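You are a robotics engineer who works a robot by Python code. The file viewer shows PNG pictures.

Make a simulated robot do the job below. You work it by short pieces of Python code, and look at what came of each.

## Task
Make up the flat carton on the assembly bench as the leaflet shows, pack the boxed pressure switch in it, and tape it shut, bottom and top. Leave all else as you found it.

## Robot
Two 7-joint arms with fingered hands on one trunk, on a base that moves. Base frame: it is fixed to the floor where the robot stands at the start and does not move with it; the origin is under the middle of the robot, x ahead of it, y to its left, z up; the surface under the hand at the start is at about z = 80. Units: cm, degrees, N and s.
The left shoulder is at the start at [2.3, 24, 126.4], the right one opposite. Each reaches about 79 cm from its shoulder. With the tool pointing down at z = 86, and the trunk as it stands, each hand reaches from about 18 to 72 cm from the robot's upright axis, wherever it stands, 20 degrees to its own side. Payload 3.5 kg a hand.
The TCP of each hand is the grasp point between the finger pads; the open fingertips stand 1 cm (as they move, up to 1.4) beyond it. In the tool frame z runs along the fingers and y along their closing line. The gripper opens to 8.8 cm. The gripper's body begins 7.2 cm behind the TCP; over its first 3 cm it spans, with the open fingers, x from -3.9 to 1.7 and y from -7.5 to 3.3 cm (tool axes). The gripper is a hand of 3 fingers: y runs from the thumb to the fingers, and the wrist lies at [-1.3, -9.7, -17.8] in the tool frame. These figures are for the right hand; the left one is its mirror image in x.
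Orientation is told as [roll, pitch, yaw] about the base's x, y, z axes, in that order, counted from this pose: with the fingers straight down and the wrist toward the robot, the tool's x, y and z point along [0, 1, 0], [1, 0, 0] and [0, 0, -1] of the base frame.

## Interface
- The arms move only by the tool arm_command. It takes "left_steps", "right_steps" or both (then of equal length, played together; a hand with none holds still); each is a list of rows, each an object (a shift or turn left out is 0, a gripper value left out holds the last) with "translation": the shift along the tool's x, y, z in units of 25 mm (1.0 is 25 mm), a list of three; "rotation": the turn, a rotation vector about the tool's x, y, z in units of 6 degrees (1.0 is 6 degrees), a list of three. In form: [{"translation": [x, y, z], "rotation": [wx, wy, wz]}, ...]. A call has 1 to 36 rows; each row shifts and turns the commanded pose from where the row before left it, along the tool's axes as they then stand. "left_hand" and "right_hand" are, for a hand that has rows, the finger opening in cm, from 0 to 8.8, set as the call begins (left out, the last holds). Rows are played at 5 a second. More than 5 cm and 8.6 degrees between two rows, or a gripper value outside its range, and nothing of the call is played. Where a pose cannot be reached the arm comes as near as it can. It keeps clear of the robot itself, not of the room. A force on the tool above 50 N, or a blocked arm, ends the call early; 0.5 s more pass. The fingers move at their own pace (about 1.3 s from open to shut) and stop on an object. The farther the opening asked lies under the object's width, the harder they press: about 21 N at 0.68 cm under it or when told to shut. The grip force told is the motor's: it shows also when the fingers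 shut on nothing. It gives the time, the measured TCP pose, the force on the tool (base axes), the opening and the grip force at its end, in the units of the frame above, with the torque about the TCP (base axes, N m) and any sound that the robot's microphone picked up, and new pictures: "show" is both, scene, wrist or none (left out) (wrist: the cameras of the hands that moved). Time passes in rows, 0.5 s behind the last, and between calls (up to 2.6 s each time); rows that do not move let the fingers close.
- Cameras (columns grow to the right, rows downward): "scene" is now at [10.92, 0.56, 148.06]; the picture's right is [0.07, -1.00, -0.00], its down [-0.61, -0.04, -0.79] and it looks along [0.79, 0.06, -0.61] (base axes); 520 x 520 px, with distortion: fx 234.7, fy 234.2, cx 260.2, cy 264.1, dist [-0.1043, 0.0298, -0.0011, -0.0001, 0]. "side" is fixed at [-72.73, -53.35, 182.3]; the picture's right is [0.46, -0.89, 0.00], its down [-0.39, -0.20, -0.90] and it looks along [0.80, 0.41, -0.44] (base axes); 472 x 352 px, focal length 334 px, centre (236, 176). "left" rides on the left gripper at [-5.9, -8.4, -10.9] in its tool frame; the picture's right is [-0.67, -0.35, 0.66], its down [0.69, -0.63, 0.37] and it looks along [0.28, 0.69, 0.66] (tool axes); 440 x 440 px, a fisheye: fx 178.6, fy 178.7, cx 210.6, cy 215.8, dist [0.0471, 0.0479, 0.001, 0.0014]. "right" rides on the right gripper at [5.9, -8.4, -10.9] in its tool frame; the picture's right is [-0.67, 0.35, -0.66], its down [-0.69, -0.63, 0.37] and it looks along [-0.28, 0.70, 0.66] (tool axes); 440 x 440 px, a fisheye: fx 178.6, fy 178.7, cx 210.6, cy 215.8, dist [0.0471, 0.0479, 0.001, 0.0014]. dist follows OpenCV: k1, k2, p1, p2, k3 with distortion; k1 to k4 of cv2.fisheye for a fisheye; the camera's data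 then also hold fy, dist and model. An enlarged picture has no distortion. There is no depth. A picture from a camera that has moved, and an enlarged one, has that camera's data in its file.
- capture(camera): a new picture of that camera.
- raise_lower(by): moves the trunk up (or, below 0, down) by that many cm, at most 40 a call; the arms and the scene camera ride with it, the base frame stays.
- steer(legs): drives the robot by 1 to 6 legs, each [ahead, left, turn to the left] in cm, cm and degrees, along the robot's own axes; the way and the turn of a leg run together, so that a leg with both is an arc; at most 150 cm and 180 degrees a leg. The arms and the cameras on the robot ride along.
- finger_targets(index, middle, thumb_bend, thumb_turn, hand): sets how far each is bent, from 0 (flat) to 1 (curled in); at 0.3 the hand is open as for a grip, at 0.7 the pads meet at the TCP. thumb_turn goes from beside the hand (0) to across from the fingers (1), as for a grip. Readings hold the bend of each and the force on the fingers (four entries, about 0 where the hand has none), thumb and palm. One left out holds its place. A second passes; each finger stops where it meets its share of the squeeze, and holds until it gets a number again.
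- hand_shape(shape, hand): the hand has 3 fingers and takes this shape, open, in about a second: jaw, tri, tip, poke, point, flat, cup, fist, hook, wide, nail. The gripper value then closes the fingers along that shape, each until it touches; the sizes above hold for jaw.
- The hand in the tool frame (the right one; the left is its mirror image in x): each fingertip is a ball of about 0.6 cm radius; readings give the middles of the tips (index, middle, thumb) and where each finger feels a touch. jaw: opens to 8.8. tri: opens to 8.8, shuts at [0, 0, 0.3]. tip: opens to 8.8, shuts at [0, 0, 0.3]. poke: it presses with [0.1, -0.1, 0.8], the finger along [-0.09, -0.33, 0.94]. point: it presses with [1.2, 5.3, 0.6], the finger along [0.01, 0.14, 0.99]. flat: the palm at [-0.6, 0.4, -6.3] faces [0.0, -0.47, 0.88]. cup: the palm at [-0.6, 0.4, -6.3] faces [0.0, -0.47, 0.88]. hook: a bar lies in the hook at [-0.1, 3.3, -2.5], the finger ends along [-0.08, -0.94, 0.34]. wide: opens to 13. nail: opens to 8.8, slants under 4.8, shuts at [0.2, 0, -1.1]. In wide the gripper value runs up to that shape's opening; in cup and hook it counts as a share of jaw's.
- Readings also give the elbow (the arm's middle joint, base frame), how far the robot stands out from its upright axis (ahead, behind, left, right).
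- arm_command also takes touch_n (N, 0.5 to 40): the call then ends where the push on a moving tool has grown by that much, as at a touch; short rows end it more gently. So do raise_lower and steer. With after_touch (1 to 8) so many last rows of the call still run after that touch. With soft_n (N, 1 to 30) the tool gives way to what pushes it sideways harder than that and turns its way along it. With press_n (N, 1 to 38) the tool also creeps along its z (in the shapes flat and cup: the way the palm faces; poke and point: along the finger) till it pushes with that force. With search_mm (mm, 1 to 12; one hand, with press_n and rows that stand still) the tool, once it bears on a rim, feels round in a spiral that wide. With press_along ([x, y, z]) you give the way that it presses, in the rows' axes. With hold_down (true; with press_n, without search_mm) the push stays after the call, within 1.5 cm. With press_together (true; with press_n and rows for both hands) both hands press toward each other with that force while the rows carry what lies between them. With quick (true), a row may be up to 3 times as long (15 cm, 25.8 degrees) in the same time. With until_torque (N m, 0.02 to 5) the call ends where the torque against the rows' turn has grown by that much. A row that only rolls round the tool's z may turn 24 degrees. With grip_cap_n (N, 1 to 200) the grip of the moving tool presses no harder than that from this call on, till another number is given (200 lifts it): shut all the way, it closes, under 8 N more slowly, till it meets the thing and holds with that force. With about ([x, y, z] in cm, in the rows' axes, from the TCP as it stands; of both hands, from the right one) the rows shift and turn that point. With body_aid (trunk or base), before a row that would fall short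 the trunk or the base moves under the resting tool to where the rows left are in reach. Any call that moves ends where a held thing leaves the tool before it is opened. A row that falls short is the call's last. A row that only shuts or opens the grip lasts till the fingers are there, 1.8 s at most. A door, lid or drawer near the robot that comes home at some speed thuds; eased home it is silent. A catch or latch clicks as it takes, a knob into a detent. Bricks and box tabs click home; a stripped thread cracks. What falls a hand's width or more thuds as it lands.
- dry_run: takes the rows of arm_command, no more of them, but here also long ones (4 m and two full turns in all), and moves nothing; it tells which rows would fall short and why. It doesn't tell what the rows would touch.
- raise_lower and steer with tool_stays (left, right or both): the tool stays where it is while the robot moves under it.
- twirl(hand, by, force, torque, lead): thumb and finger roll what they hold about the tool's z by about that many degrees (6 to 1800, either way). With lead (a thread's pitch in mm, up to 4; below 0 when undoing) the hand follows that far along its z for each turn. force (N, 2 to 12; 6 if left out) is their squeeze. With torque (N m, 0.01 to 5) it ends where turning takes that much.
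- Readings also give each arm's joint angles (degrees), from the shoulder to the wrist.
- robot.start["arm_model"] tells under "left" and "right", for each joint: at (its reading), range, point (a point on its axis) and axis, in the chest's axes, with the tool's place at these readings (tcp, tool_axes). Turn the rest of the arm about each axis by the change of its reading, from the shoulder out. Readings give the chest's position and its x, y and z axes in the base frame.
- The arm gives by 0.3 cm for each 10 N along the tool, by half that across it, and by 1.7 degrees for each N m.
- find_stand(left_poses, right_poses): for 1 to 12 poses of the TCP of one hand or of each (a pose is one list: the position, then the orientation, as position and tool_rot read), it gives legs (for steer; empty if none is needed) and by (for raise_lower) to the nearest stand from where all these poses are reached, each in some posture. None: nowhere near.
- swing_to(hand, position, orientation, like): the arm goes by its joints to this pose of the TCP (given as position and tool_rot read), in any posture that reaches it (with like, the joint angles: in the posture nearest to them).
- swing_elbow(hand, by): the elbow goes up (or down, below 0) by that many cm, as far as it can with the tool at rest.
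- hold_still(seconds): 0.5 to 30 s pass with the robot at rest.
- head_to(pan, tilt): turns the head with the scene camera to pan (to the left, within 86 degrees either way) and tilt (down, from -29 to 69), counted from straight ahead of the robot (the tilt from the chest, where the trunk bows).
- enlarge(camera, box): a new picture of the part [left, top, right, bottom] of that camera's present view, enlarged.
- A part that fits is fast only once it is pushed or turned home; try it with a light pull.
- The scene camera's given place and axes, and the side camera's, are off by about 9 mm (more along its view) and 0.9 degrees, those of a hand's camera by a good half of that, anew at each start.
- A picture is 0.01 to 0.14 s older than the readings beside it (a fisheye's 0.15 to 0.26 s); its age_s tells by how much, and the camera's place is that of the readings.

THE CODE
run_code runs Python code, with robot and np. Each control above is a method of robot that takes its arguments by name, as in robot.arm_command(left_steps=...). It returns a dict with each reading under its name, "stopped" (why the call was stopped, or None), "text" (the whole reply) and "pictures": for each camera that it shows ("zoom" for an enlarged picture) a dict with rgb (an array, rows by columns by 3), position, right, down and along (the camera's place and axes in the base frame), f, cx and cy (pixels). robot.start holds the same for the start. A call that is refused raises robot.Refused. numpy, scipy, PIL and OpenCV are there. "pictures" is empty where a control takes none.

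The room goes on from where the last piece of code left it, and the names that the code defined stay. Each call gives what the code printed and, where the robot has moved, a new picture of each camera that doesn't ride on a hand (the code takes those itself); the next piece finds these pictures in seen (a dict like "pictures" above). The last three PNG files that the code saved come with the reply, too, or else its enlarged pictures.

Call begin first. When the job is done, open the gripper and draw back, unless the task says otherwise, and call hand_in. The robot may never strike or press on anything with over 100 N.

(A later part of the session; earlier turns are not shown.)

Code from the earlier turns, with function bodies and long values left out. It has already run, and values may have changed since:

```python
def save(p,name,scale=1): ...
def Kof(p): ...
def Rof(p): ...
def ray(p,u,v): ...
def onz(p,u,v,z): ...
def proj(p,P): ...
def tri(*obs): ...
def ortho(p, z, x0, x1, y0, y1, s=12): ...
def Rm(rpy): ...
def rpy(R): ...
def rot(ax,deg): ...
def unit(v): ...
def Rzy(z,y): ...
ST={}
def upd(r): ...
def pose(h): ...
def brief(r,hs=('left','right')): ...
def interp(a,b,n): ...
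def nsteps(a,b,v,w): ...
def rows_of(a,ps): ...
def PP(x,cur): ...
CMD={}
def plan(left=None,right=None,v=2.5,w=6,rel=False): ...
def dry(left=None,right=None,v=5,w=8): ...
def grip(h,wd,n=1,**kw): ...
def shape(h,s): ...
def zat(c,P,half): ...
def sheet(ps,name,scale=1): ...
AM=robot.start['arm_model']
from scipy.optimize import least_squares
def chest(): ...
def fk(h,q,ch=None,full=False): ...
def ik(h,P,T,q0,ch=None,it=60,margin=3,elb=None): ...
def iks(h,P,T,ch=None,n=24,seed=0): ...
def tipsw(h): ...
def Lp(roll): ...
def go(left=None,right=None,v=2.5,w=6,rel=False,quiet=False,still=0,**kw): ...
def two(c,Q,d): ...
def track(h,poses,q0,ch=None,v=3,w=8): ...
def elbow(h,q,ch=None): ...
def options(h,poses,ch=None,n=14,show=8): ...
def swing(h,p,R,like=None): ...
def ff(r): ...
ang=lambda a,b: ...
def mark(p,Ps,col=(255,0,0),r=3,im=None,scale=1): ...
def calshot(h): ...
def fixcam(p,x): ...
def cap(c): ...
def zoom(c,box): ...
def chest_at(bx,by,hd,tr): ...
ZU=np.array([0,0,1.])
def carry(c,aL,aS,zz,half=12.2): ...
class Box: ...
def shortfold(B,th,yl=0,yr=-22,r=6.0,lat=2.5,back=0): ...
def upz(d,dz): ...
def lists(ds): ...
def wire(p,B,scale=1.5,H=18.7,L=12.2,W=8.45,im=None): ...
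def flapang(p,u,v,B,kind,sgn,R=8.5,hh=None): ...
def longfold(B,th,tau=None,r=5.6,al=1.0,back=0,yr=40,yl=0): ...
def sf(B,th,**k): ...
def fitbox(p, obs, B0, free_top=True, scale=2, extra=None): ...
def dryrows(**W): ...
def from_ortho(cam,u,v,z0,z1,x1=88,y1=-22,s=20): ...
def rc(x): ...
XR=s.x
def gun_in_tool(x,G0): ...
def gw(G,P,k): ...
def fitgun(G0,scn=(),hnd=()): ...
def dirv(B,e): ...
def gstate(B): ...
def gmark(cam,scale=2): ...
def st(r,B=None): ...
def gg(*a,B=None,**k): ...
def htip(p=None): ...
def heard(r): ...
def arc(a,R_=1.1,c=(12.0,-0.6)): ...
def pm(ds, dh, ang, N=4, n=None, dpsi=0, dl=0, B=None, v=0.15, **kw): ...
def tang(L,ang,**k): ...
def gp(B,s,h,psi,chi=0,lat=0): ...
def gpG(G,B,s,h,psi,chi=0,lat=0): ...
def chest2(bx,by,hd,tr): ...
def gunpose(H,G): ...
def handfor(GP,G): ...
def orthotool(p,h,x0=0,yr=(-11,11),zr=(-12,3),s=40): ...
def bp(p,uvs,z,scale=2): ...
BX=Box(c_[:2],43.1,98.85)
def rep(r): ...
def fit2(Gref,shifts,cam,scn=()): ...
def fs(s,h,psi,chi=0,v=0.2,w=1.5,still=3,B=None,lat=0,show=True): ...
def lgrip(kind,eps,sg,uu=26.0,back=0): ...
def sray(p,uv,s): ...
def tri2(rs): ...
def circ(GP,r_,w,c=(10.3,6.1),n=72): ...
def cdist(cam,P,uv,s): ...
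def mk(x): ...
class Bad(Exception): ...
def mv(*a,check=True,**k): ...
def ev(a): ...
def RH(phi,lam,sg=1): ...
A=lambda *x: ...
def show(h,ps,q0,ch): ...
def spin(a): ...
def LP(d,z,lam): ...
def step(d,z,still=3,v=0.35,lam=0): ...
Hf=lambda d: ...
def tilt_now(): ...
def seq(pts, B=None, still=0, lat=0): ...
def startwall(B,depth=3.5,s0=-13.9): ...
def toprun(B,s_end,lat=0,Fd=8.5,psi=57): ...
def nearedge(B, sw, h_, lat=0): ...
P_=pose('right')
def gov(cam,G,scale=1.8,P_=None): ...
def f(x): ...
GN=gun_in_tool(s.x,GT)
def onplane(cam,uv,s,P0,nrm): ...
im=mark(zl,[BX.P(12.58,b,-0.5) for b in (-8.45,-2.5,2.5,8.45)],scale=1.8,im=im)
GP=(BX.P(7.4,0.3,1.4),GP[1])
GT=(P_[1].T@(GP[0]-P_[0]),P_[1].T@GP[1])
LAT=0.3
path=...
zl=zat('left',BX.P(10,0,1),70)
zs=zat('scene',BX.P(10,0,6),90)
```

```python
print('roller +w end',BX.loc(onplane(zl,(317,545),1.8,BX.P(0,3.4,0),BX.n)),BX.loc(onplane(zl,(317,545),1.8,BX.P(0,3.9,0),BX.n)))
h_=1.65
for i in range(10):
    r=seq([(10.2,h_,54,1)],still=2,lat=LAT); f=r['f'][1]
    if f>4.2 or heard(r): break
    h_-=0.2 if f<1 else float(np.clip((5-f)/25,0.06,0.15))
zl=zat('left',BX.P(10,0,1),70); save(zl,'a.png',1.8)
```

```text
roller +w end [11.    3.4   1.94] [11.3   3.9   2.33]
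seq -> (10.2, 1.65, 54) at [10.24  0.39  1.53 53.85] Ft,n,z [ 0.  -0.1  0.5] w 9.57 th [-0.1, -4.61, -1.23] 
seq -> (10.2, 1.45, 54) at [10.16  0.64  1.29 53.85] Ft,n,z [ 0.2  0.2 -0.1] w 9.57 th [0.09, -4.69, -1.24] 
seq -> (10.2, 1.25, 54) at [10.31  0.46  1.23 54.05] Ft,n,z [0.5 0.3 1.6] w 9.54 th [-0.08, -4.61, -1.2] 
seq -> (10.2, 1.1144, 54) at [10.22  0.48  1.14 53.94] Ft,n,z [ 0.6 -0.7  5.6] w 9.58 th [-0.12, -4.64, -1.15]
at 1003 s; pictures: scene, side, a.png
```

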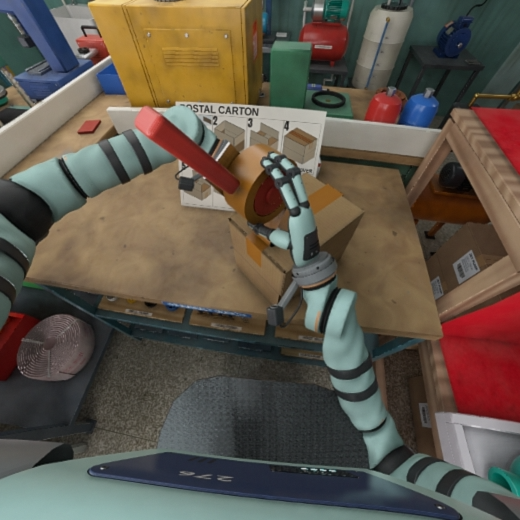

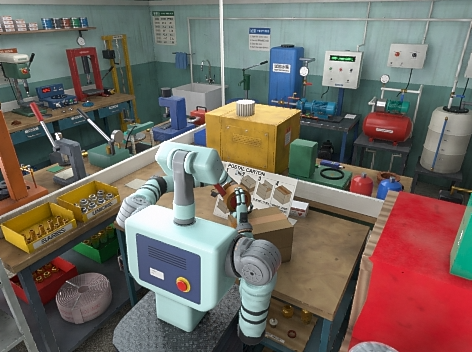

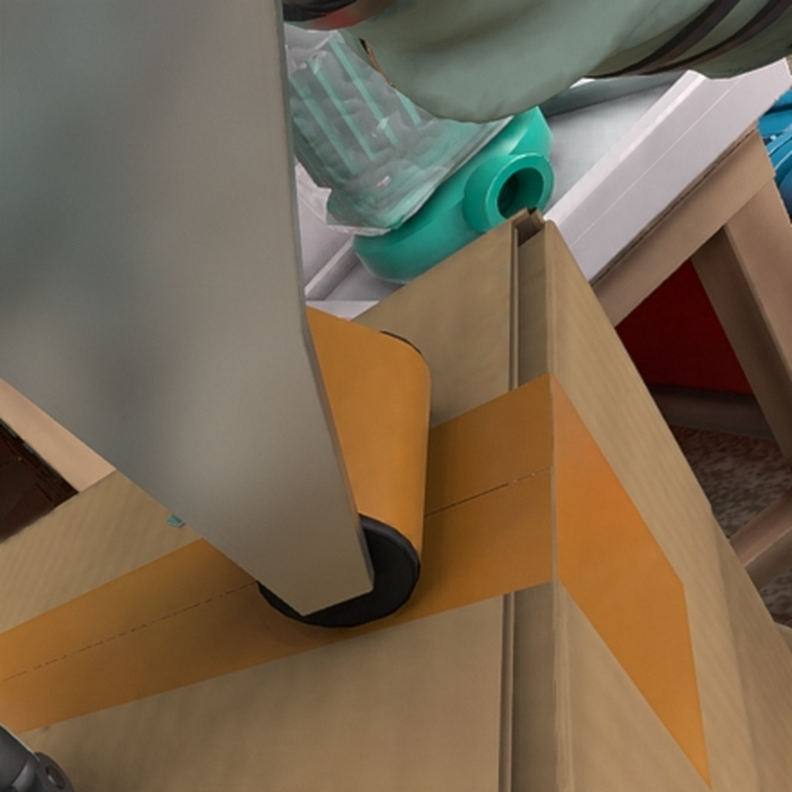

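```python
r=seq([(11.6,1.11,54,4)],still=2,lat=LAT)
if 'snap' in heard(r): raise Bad('snap')
if r['f'][1]<3.8: r=seq([(11.6,1.02,54,1)],still=2,lat=LAT)
r=seq([(11.7,1.6,54,1),(12.9,1.55,48,3),(13.9,0.8,43,3),(14.3,-0.9,41,3)],still=2,lat=LAT)
s_=14.05
for i in range(9):
    r=seq([(s_,-0.9,41,1)],still=2,lat=LAT); f=r['f'][0]
    if f>3.7 or 'snap' in heard(r): break
    s_-=0.25 if f<0.6 else float(np.clip((4.2-f)/7,0.08,0.35))
zl=zat('left',BX.P(12,0,-1),70); save(zl,'a.png',1.8)
```

```text
seq -> (11.6, 1.11, 54) at [11.39  0.55  1.11 53.65] Ft,n,z [-0.3  0.1  2.2] w 9.58 th [0.0, -4.57, -1.19] heard: rip
seq -> (11.6, 1.02, 54) at [11.63  0.45  1.07 53.54] Ft,n,z [-0.4 -0.1  6.2] w 9.58 th [0.02, -4.47, -1.1] 
seq -> (14.3, -0.9, 41) at [14.5   0.38 -0.93 41.05] Ft,n,z [ 0.1  0.3 -0. ] w 9.57 th [-0.11, -4.6, -1.25] 
seq -> (14.05, -0.9, 41) at [14.24  0.43 -0.98 41.1 ] Ft,n,z [ 0.3 -0.   0.1] w 9.57 th [-0.06, -4.58, -1.16] 
seq -> (13.8, -0.9, 41) at [13.82  0.41 -0.92 41.27] Ft,n,z [ 1.3 -0.2  0.3] w 9.57 th [-0.02, -4.61, -1.19] 
seq -> (13.450000000000001, -0.9, 41) at [13.56  0.51 -0.96 41.44] Ft,n,z [2.3 0.2 0.2] w 9.53 th [0.07, -4.61, -1.15] 
seq -> (13.181588111428024, -0.9, 41) at [13.39  0.34 -1.   41.72] Ft,n,z [ 3.2  0.1 -0.1] w 9.55 th [0.1, -4.72, -1.13] 
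seq -> (13.040079197748499, -0.9, 41) at [13.32  0.43 -1.06 41.66] Ft,n,z [ 3.3 -0.3 -0. ] w 9.55 th [0.16, -4.75, -1.1] 
seq -> (12.907546496225894, -0.9, 41) at [13.18  0.51 -1.21 41.76] Ft,n,z [ 3.4 -0.3  0.2] w 9.55 th [0.03, -4.68, -1.06] 
seq -> (12.798976192691658, -0.9, 41) at [13.1   0.38 -0.99 41.67] Ft,n,z [ 3.  -0.2  0.2] w 9.51 th [0.12, -4.73, -1.11] 
seq -> (12.629428156976441, -0.9, 41) at [12.95  0.45 -1.02 41.72] Ft,n,z [3.3 0.2 0.5] w 9.5 th [0.08, -4.72, -1.1] 
seq -> (12.502694791312761, -0.9, 41) at [12.8   0.38 -0.96 41.74] Ft,n,z [ 3.5 -0.2  0.1] w 9.48 th [-0.04, -4.74, -1.07]
at 1015 s; pictures: scene, side, a.png
```

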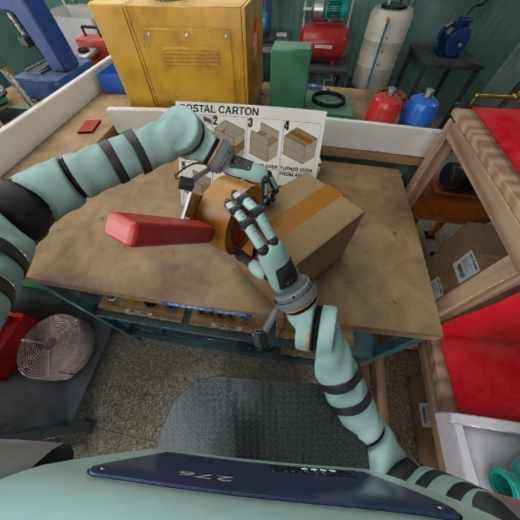

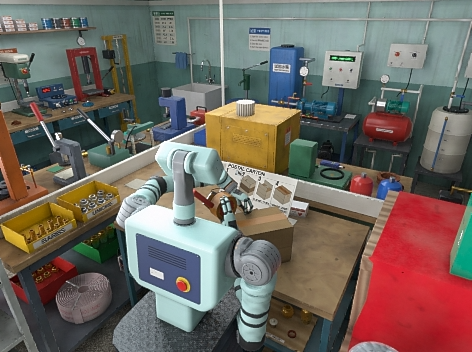

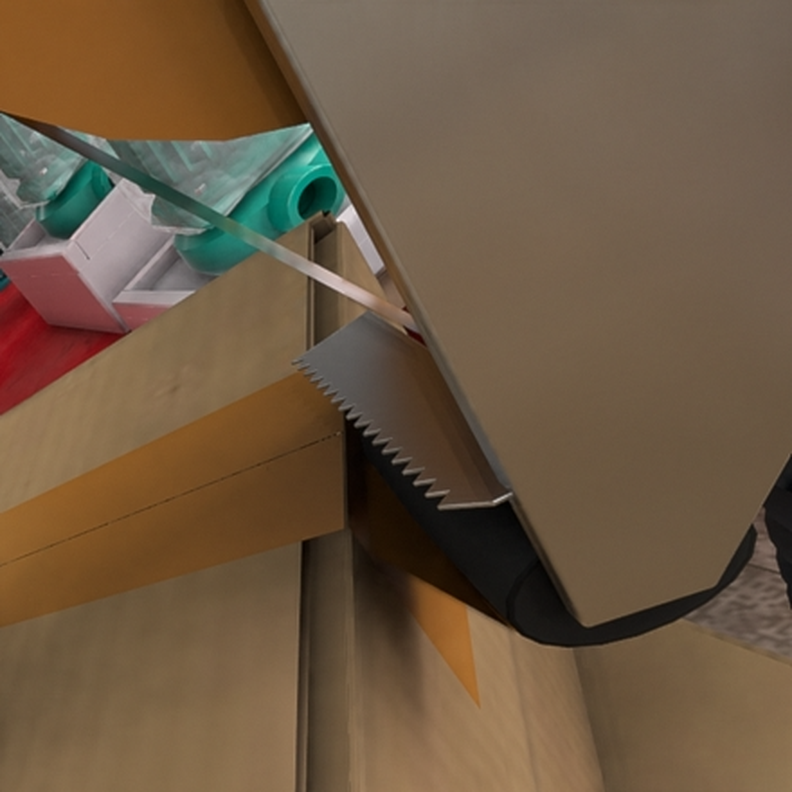

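```python
st(r); print(r['text'])
print('roller +w end',BX.loc(onplane(zl,(635,575),1.8,BX.P(0,3.2,0),BX.n)))
print('blade',BX.loc(onplane(zl,(443,507),1.8,BX.P(0,3.2,0),BX.n)))
print('wall top',BX.loc(onplane(zl,(348,527),1.8,BX.P(0,0,-0.3),ZU)), 'TCP',BX.loc(pose('right')[0]))
cl=cap('left'); zs=zat('scene',BX.P(14,0,2),80); hr=cap('right'); sheet([cl,zs],'a.png',1.8); save(hr,'b.png',1.8)
```

```text
gun [12.8   0.38 -0.96 41.74] F t,n,z [3.52 0.4  0.6 ] M [0.09 0.41 0.07] L [-1.38 -1.04 12.  ] touch [[0.29, 4.74, -0.02], [-0.97, 5.15, 0.23], [-0.04, -4.74, -1.07]] elb [ -5. -23.  88.]
t: 1014.9
left_position: [42.86, 2.01, 99.66]
left_tool_rot: [-0.4, -18.7, -94.8]
left_force: [0.3, -1.7, 12.0]
left_mean force: [0.16, -1.1, 11.73]
left_moment: [-0.01, 0.05, 0.01]
left_gripper_width: 0.01
left_finger_force: 21.2
left_shape: jaw
left_bend: [0.73, 0.7, 0.7, 1.0]
left_finger forces: [19.3, 0.0, 0.0, 0.0, 0.0, 0.0]
left_fingertips: [[-0.43, -0.51, 0.07], [1.01, 0.52, 0.25], [0.28, 0.52, -0.07]]
left_touch: [[-0.5, -0.18, 0.21], -, -]
left_joint angles: [73.8, 45.5, -62.3, 80.9, 144.0, -65.1, -43.9]
left_elbow: [24.12, 36.06, 114.0]
right_position: [27.29, 5.71, 109.5]
right_tool_rot: [136.2, -86.0, -85.9]
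right_force: [-2.3, 2.7, -3.7]
right_mean force: [-2.74, 2.24, -4.2]
right_moment: [0.21, 0.36, 0.07]
right_gripper_width: 9.48
right_finger_force: 21.4
right_shape: wide
right_bend: [0.31, 0.26, 0.37, 0.96]
right_finger forces: [3.3, 13.0, 0.0, 0.1, 22.8, 0.1]
right_fingertips: [[0.55, 5.11, 0.04], [-0.93, 5.51, 0.16], [0.05, -5.2, 0.01]]
right_touch: [[0.29, 4.74, -0.02], [-0.97, 5.15, 0.23], [-0.04, -4.74, -1.07]]
right_joint angles: [0.0, -0.2, -35.7, 122.8, 138.9, -19.4, -121.4]
right_elbow: [-5.25, -23.0, 87.98]
right joints allow a turn about the tool's z of: [10.0, -260.0]
trunk travel left (down, up): [-26.0, 19.4]
robot x, y, heading: [-8.35, -0.75, -0.1]
stands out: [59.8, 23.7, 44.1, 30.3]
chest position: [-8.37, -0.69, 118.36]
chest axes: [[0.9948, 0.0, -0.1016], [-0.0001, 1.0, -0.0008], [0.1016, 0.0008, 0.9948]]
head pan, tilt: [5.0, 52.0]
stops so far: 1, the hardest at 53 N
roller +w end [15.65  3.2  -2.74]
blade [14.21  3.2  -0.32]
wall top [13.05  3.05 -0.3 ] TCP [17.87 -1.52 10.65]
at 1015 s; pictures: a.png, b.png
```

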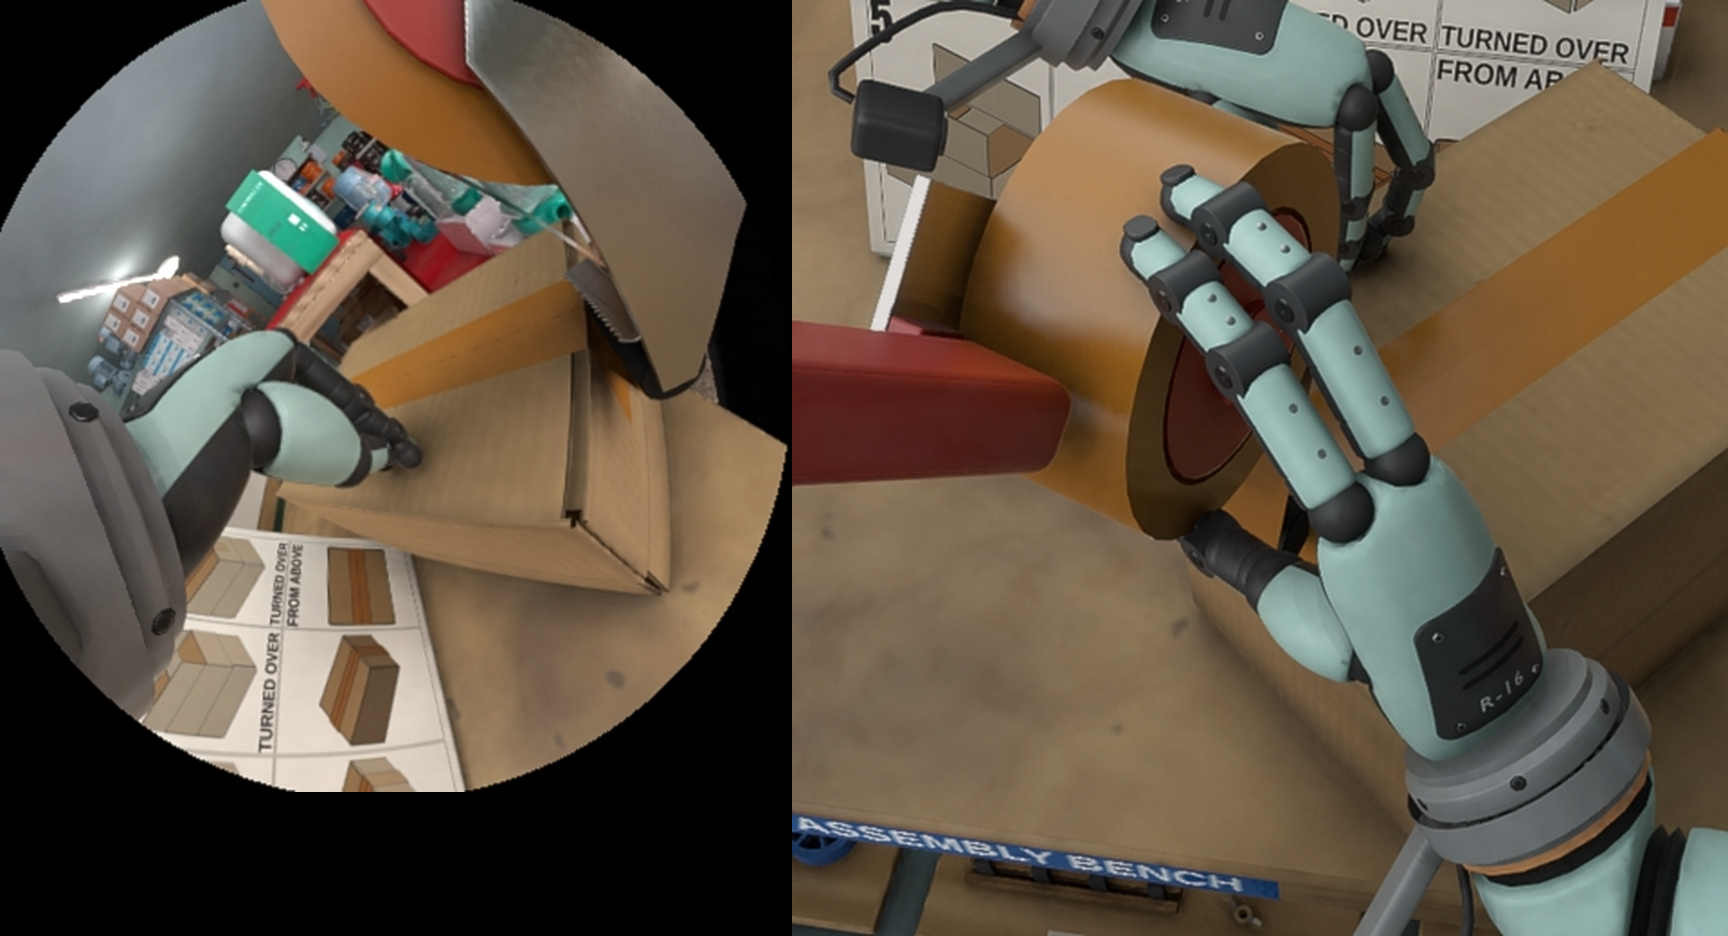

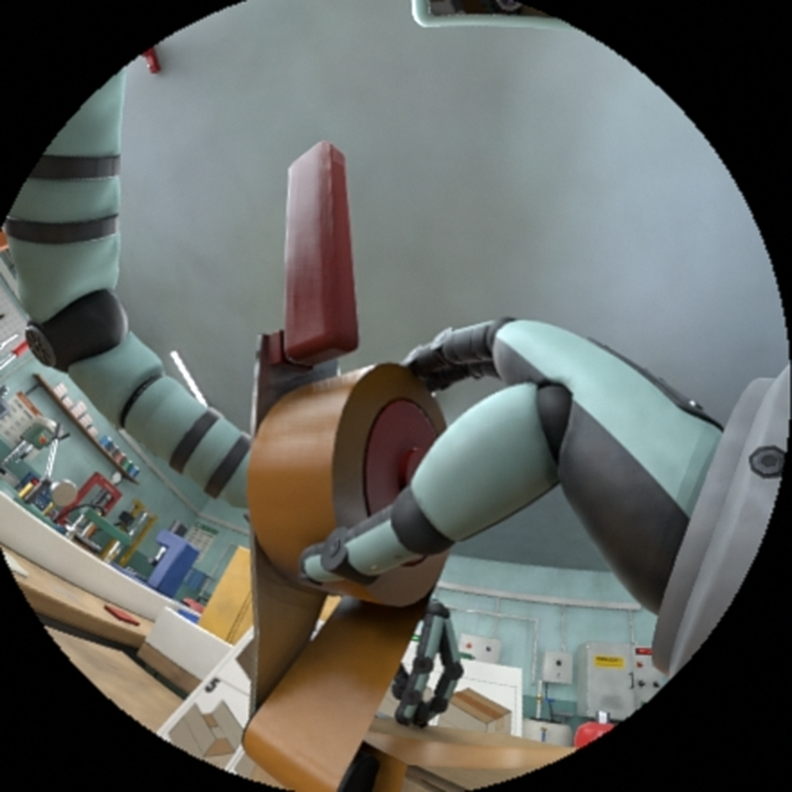

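```python
def shiftcam(c,d): q=dict(c); q['position']=np.array(c['position'])+d; return q
zl2=shiftcam(zl,-0.5*BX.t-0.2*BX.n); hc=fixcam(hr,XR); P_=pose('right')
def fitgun(Gref,circs=(),pts=(),P_=None,prior=(3,15)):
    P_=P_ or pose('right')
    def f(x):
        G=gun_in_tool(x,Gref); GP=gunpose(P_,G); C=circ(GP,5.35,-2.45); e=[]
        for cam,uv,s_,sg in circs: e.append(cdist(cam,C,uv,s_)/sg)
        for cam,k,uv,s_,sg in pts: e.append((((proj(cam,gw(G,P_,k))[0]+.5)*s_-.5)-uv)/sg)
        return np.r_[np.concatenate(e),x[:3]/prior[0],x[3:]/prior[1]]
    s=least_squares(f,np.zeros(6)); print('dx',np.round(s.x,2),'res',np.round(s.fun[:-6],1)); return gun_in_tool(s.x,Gref)
def gdesc(G,B=None):
    B=B or BX; GP=gunpose(pose('right'),G); w=GP[1][:,2]
    print('roller',np.round(B.loc(GP[0]),2),'ends',np.round(B.loc(GP[0]-2.65*w),2),np.round(B.loc(GP[0]+2.65*w),2),'psi',round(np.degrees(np.arctan2(GP[1][2,0],GP[1][:,0]@B.t)),1),'w(t,n,z)',np.round([w@B.t,w@B.n,w[2]],3),'roll in tool',np.round(G[0]+G[1]@[10.3,6.1,0],2),'w in tool',np.round(G[1][:,2],2))
GN=fitgun(GT,[(zs,[(510,143),(546,190),(335,480),(373,540),(368,330),(458,180)],1.8,8),(hc,[(385,365),(345,400),(333,470),(345,530),(400,605),(440,580)],1.8,4)],
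 [(hc,'hend',(323,145),1.8,5),(zl2,[0,0,2.65],(635,575),1.8,15),(zl2,[1.08,2.55,2.7],(443,507),1.8,15),(zl2,[1.08,2.55,-2.7],(293,362),1.8,15)])
gdesc(GN); sheet([gov(zs,GN),gov(hc,GN)],'a.png'); gov(zl2,GN).save('b.png')
```

```text
dx [ 1.28 -0.47  0.99 13.88 13.68  5.45] res [ 0.7  0.2  0.7  0.5  0.2  0.6  0.5  0.5  0.5  2.2  0.7  1.3  2.1  0.4 -1.3 -0.8 -0.1 -0.8 -1.  -1.6]
roller [14.16  1.32 -1.32] ends [13.27 -1.18 -1.3 ] [15.06  3.81 -1.34] psi 49.0 w(t,n,z) [ 0.34  0.94 -0.01] roll in tool [-1.46 -0.29  2.  ] w in tool [ 0.28 -0.07  0.96]
at 1015 s; pictures: a.png, b.png
```

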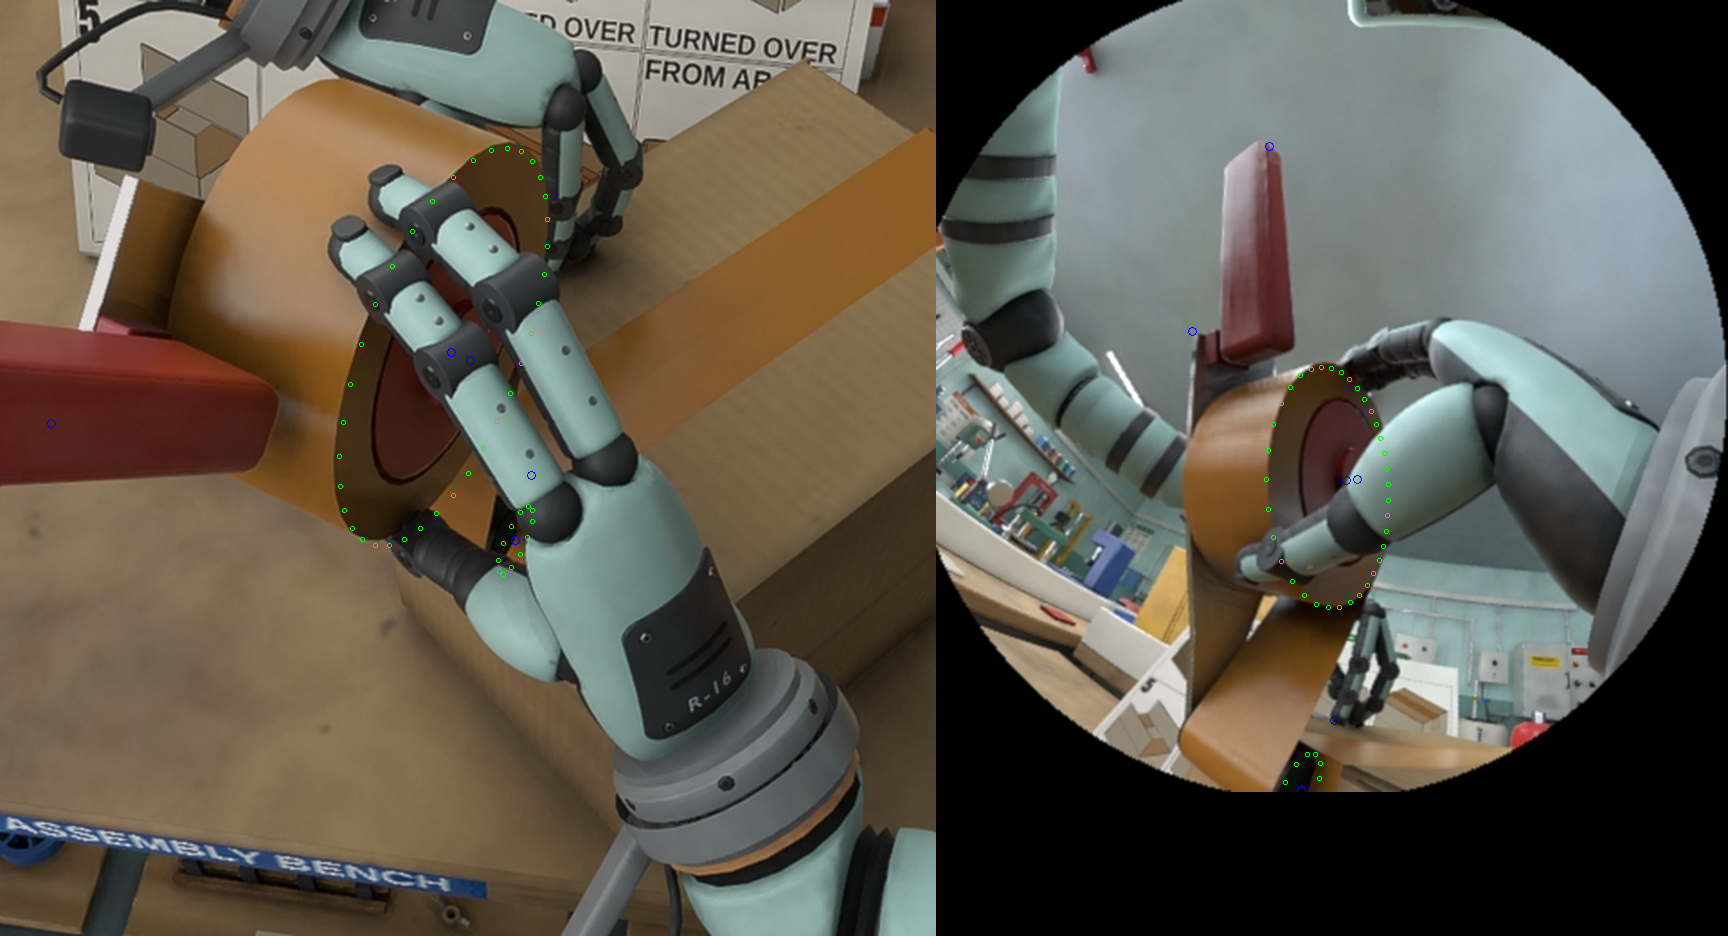

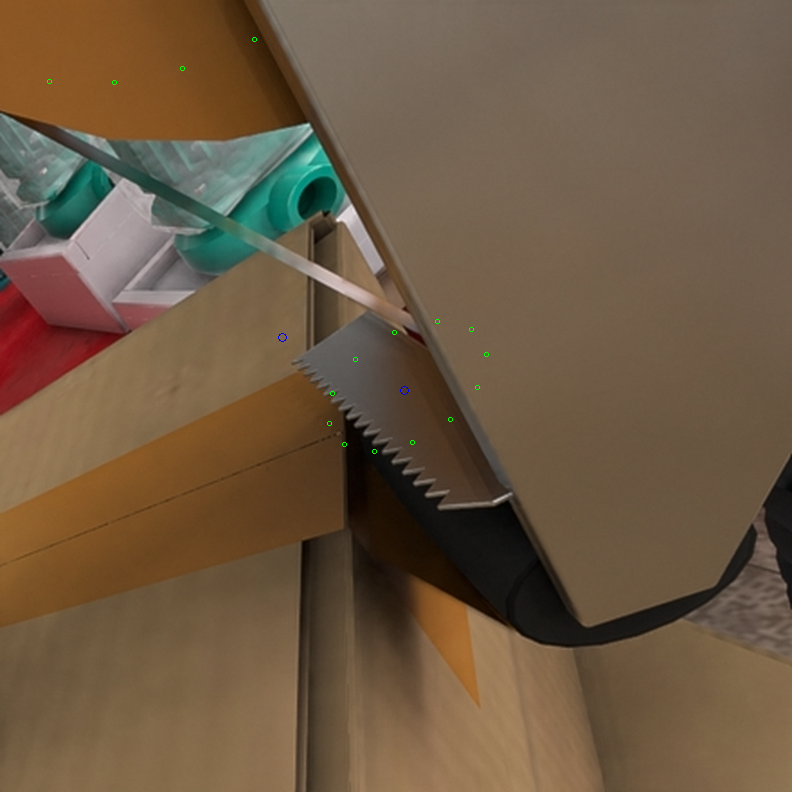

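```python
GT=GN; CMD.pop('right',None)
p,R=pose('right')
path=[(p+1.2*BX.t,R),(p+1.2*BX.t+3.6*ZU,R),gp(BX,10.5,2.3,56,lat=0.5)]
for p_ in path: print(np.round(p_[0],1),np.round(rpy(p_[1])))
dry(right=path)
GPt=gunpose(path[-1],GT); GP=(GPt[0]-1.0*ZU,GPt[1]); u_,v_,w_=GP[1].T
q0=ST['left_joint angles']; lo,hi=np.array(AM['left']['range']).T; print(lo,hi)
for eps in (0,20,40,56,70):
  for sg in (-1,1):
    ps=[lgrip('w',eps,sg,uu=25.5,back=b) for b in (7,0)]
    print('eps',eps,'sg',sg,np.round(ps[1][0]),np.round(rpy(ps[1][1]))); options('left',ps,n=8,show=2)
```

```text
[ 26.4   6.5 109.5] [136. -86. -86.]
[ 26.4   6.5 113.1] [136. -86. -86.]
[ 31.1   2.8 113.6] [ 95. -79. -64.]
right hand would fall short: row 4, 5 (row 4: the arm would meet the robot's body; short by 0.4 cm and 1.0 degrees; another posture of the arm reaches the last pose; with body_aid the robot looks for a place from which the rows are in reach)
right fingertips at the last pose, as now bent (base frame): [[31.3, 2.3, 118.7], [32.2, 1.2, 118.9], [30.7, 3.8, 108.5]]
[ -66.  -23. -147.    2. -164. -164. -172.] [170. 147. 147. 144. 164. 164. 172.]
eps 0 sg -1 [ 26.  10. 123.] [  34.    0. -133.]
0.02 margin 23 [ 84.  76. -23. 117. -68.  96.  86.] -> [ 79.  72. -28. 121. -73.  88.  86.] elb [ 15.  47. 126.] [ 17.  46. 123.]
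0.0 margin 23 [ 86.  79. -27. 117. -65.  93.  84.] -> [ 81.  74. -32. 121. -70.  85.  85.] elb [ 14.  47. 127.] [ 16.  46. 124.]
eps 0 sg 1 [ 26.  10. 123.] [-34.   0.  47.]
0.34 margin 3 [ 135.   75.  -62.  139. -125.  132.  -78.] -> [ 112.   59.  -49.  141. -161.  160.  -91.] elb [ 11.  42. 140.] [ 20.  37. 134.]
0.59 margin 3 [ -24.  139.   93.  131. -113.  115.  -76.] -> [ -32.  144.   90.  135. -119.  105.  -62.] elb [  4.  42. 140.] [  8.  40. 140.]
eps 20 sg -1 [ 26.  10. 123.] [  54.   -0. -133.]
0.0 margin 13 [ 56.  71.   8. 131. -73.  86.  85.] -> [ 58.  66.  -6. 131. -81.  79.  85.] elb [ 13.  49. 117.] [ 15.  47. 116.]
0.0 margin 13 [ 53.  90.   1. 130. -53.  71.  75.] -> [ 64.  82. -19. 131. -64.  63.  79.] elb [  7.  52. 123.] [ 11.  50. 122.]
eps 20 sg 1 [ 26.  10. 123.] [-54.   0.  47.]
eps 40 sg -1 [ 26.  10. 123.] [  74.   -0. -133.]
0.03 margin 4 [ -6.  94.  44. 140. -30.  47.  45.] -> [ -2. 122.  23. 136.  20.  35.  -4.] elb [ -3.  53. 122.] [ -0.  49. 134.]
0.01 margin 3 [ 13.  84.  31. 141. 161. -53. -93.] -> [  43.   91.  -10.  139.  155.  -36. -105.] elb [  0.  53. 117.] [  5.  52. 122.]
eps 40 sg 1 [ 26.  10. 123.] [-74.   0.  47.]
eps 56 sg -1 [ 26.  10. 123.] [  90.    0. -133.]
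eps 56 sg 1 [ 26.  10. 123.] [-90.   0.  47.]
eps 70 sg -1 [ 26.  10. 123.] [ 104.   -0. -133.]
eps 70 sg 1 [ 26.  10. 123.] [-104.    0.   47.]
at 1015 s; pictures: scene, side
```

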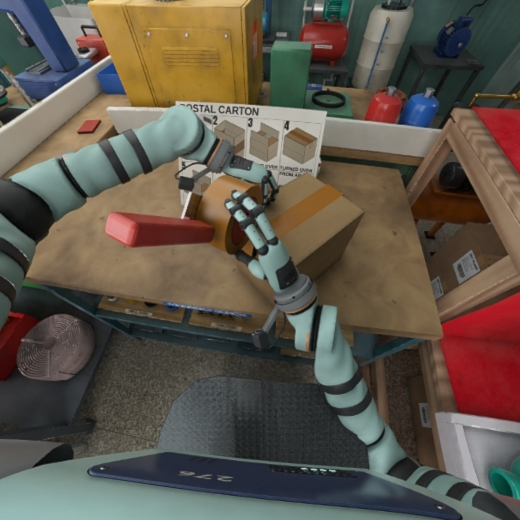

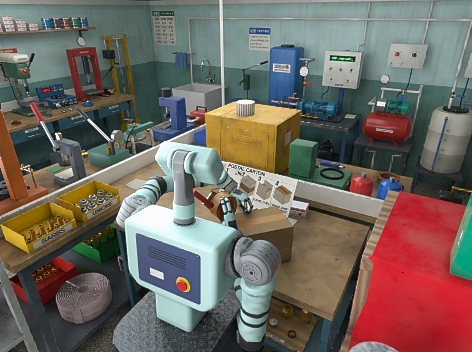

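```python
def gpy(B,s,h,psi,yaw=0,lat=0,chi=0):
    Rg_=rot('z',yaw)@rot(B.t,chi)@np.array([dirv(B,psi),dirv(B,psi+90),B.n]).T
    return handfor((B.P(s,lat,h),Rg_),GT)
p,R=pose('right'); w=gunpose((p,R),GT)[1][:,2]; y0=np.degrees(np.arctan2(np.cross(BX.n,w)[2],BX.n@w)); print(y0)
path=[(p+1.2*BX.t,R),(p+1.2*BX.t+3.6*ZU,R),gpy(BX,10.5,2.3,56,yaw=12*np.sign(y0),lat=0.5)]
r=mv(right=path,v=0.6,w=2,still=2); st(r); rep(r); gdesc(GT)
zl=zat('left',BX.P(11,0,1),70); zs=zat('scene',BX.P(12,0,9),90); hr=cap('right'); hc=fixcam(hr,XR)
sheet([gov(zs,GT),gov(hc,GT)],'a.png'); gov(shiftcam(zl,-0.5*BX.t-0.2*BX.n),GT).save('b.png')
```

```text
19.767437624741596
gun [10.27  0.45  2.38 55.69] F t,n,z [-0.28 -0.15  1.4 ] M [0.08 0.01 0.01] L [-0.    0.14 12.8 ] touch [[0.32, 4.84, -0.45], [-1.03, 5.42, 0.08], [-0.14, -4.56, -1.11]] elb [ -2. -24.  88.]
w 8.62 [4.7, 14.4, 0.0, 0.0, 23.2, 0.0] tips [[0.52, 5.26, 0.1], [-1.01, 5.74, 0.23], [0.0, -4.98, 0.09]] touch [[0.32, 4.84, -0.45], [-1.03, 5.42, 0.08], [-0.14, -4.56, -1.11]] F [0.1, -0.3, -2.9] [31.02, 2.13, 113.68]
roller [10.27  0.45  2.38] ends [ 9.74 -2.14  2.38] [10.81  3.05  2.37] psi 55.7 w(t,n,z) [ 0.2   0.98 -0.  ] roll in tool [-1.46 -0.29  2.  ] w in tool [ 0.28 -0.07  0.96]
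at 1019 s; pictures: scene, side, a.png, b.png
```

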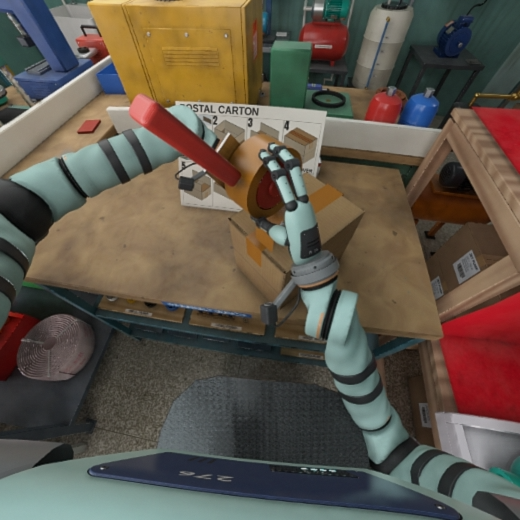

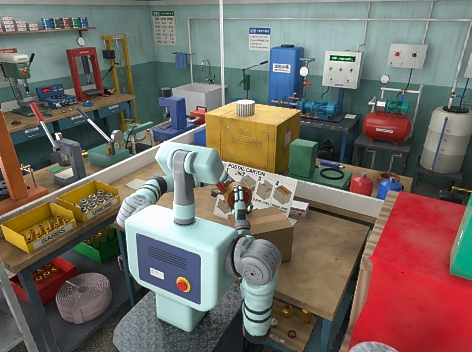

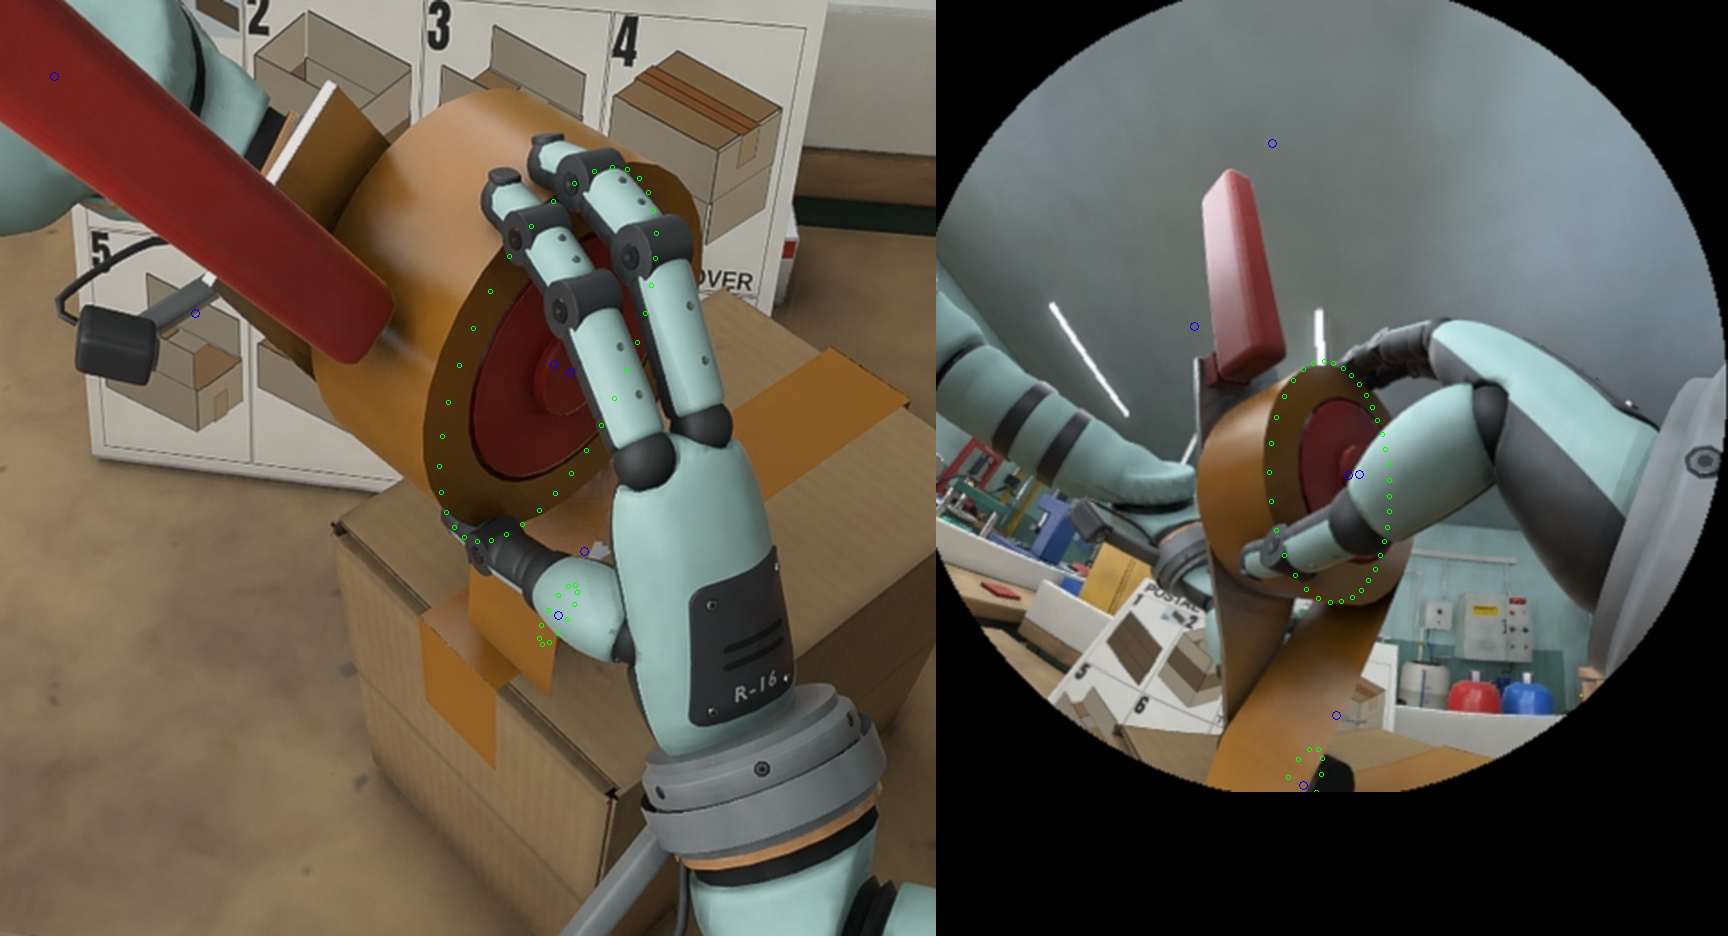

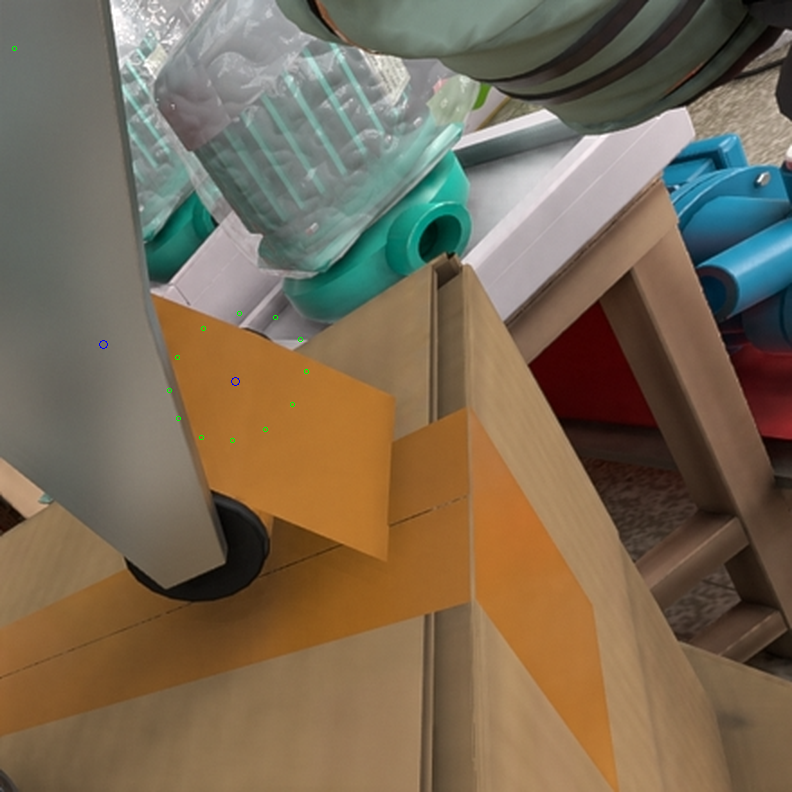

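```python
zl2=shiftcam(zl,-0.5*BX.t-0.2*BX.n)
GN=fitgun(GT,[(zs,[(423,460),(445,515),(480,525),(700,230),(660,170),(468,300)],1.8,8),(hc,[(388,366),(345,395),(328,460),(340,530),(420,605),(470,560)],1.8,4)],
 [(hc,'hend',(292,171),1.8,4),(zl2,[0,0,2.65],(197,543),1.8,15)])
gdesc(GN); GT=GN; sheet([gov(zs,GN),gov(hc,GN)],'a.png')
GP=gunpose(pose('right'),GT); u_,v_,w_=GP[1].T
pl,Rl=pose('left'); pre=lgrip('w',22,-1,uu=25.5,back=8.5); gr=lgrip('w',22,-1,uu=25.5)
mid=interp((pl,Rl),pre,2)[0][1]
pathL=[(pl+3*ZU+1*BX.n,Rl),(BX.P(8,13,12),Rl),(BX.P(22,13,28),mid),(pre[0]+6*BX.n+ZU,pre[1]),pre]
print(BX.loc(pre[0]),BX.loc(gr[0]))
show('left',[(pl,Rl)]+pathL+[gr],ST['left_joint angles'],None)
rw,cur=plan(pathL+[gr],None,4,8); print(len(rw['left'])); print(robot.dry_run(left_steps=rw['left'])['text'])
```

```text
dx [-1.34  0.26 -1.11 -6.94 -9.5  -2.3 ] res [ 0.4  0.2  1.2  0.8  0.8  0.2  0.4  0.6  0.   0.5  0.4  0.1  0.7  0.4 -1.3 -0. ]
roller [ 9.01 -0.77  2.38] ends [ 8.99 -3.42  2.55] [9.03 1.87 2.21] psi 52.4 w(t,n,z) [ 0.01  1.   -0.06] roll in tool [-2.17 -0.24  1.75] w in tool [ 0.08 -0.1   0.99]
[29.35  0.78 28.8 ] [22.02  0.55 24.5 ]
worst 0.3
   [ 43.   2. 100.] [ 74.  45. -62.  80. 144. -65. -44.] elb [ 24.  36. 114.]
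   [ 44.   3. 103.] [ 77.  46. -62.  79. 147. -69. -42.] elb [ 25.  36. 116.]
   [ 44.  10. 111.] [ 82.  55. -58.  76. 159. -83. -38.] elb [ 23.  39. 120.]
   [ 34.  19. 127.] [  66.   64.   -6.   99.  161. -107.  -27.] elb [ 18.  46. 118.]
   [ 25.  20. 129.] [  51.   58.   22.  122.  161. -105.  -39.] elb [ 15.  46. 111.]
   [ 20.  15. 128.] [ 52.  57.  21. 133. 156. -97. -32.] elb [ 16.  46. 112.]
   [ 26.  10. 123.] [ 53.  46.   7. 133. 139. -96. -37.] elb [ 19.  41. 108.]
20
every row is in reach
left fingertips at the last pose, as now bent (base frame): [[25.8, 10.5, 122.3], [25.9, 9.1, 123.4], [25.4, 9.5, 123.0]]
at 1019 s; pictures: scene, side, a.png
```

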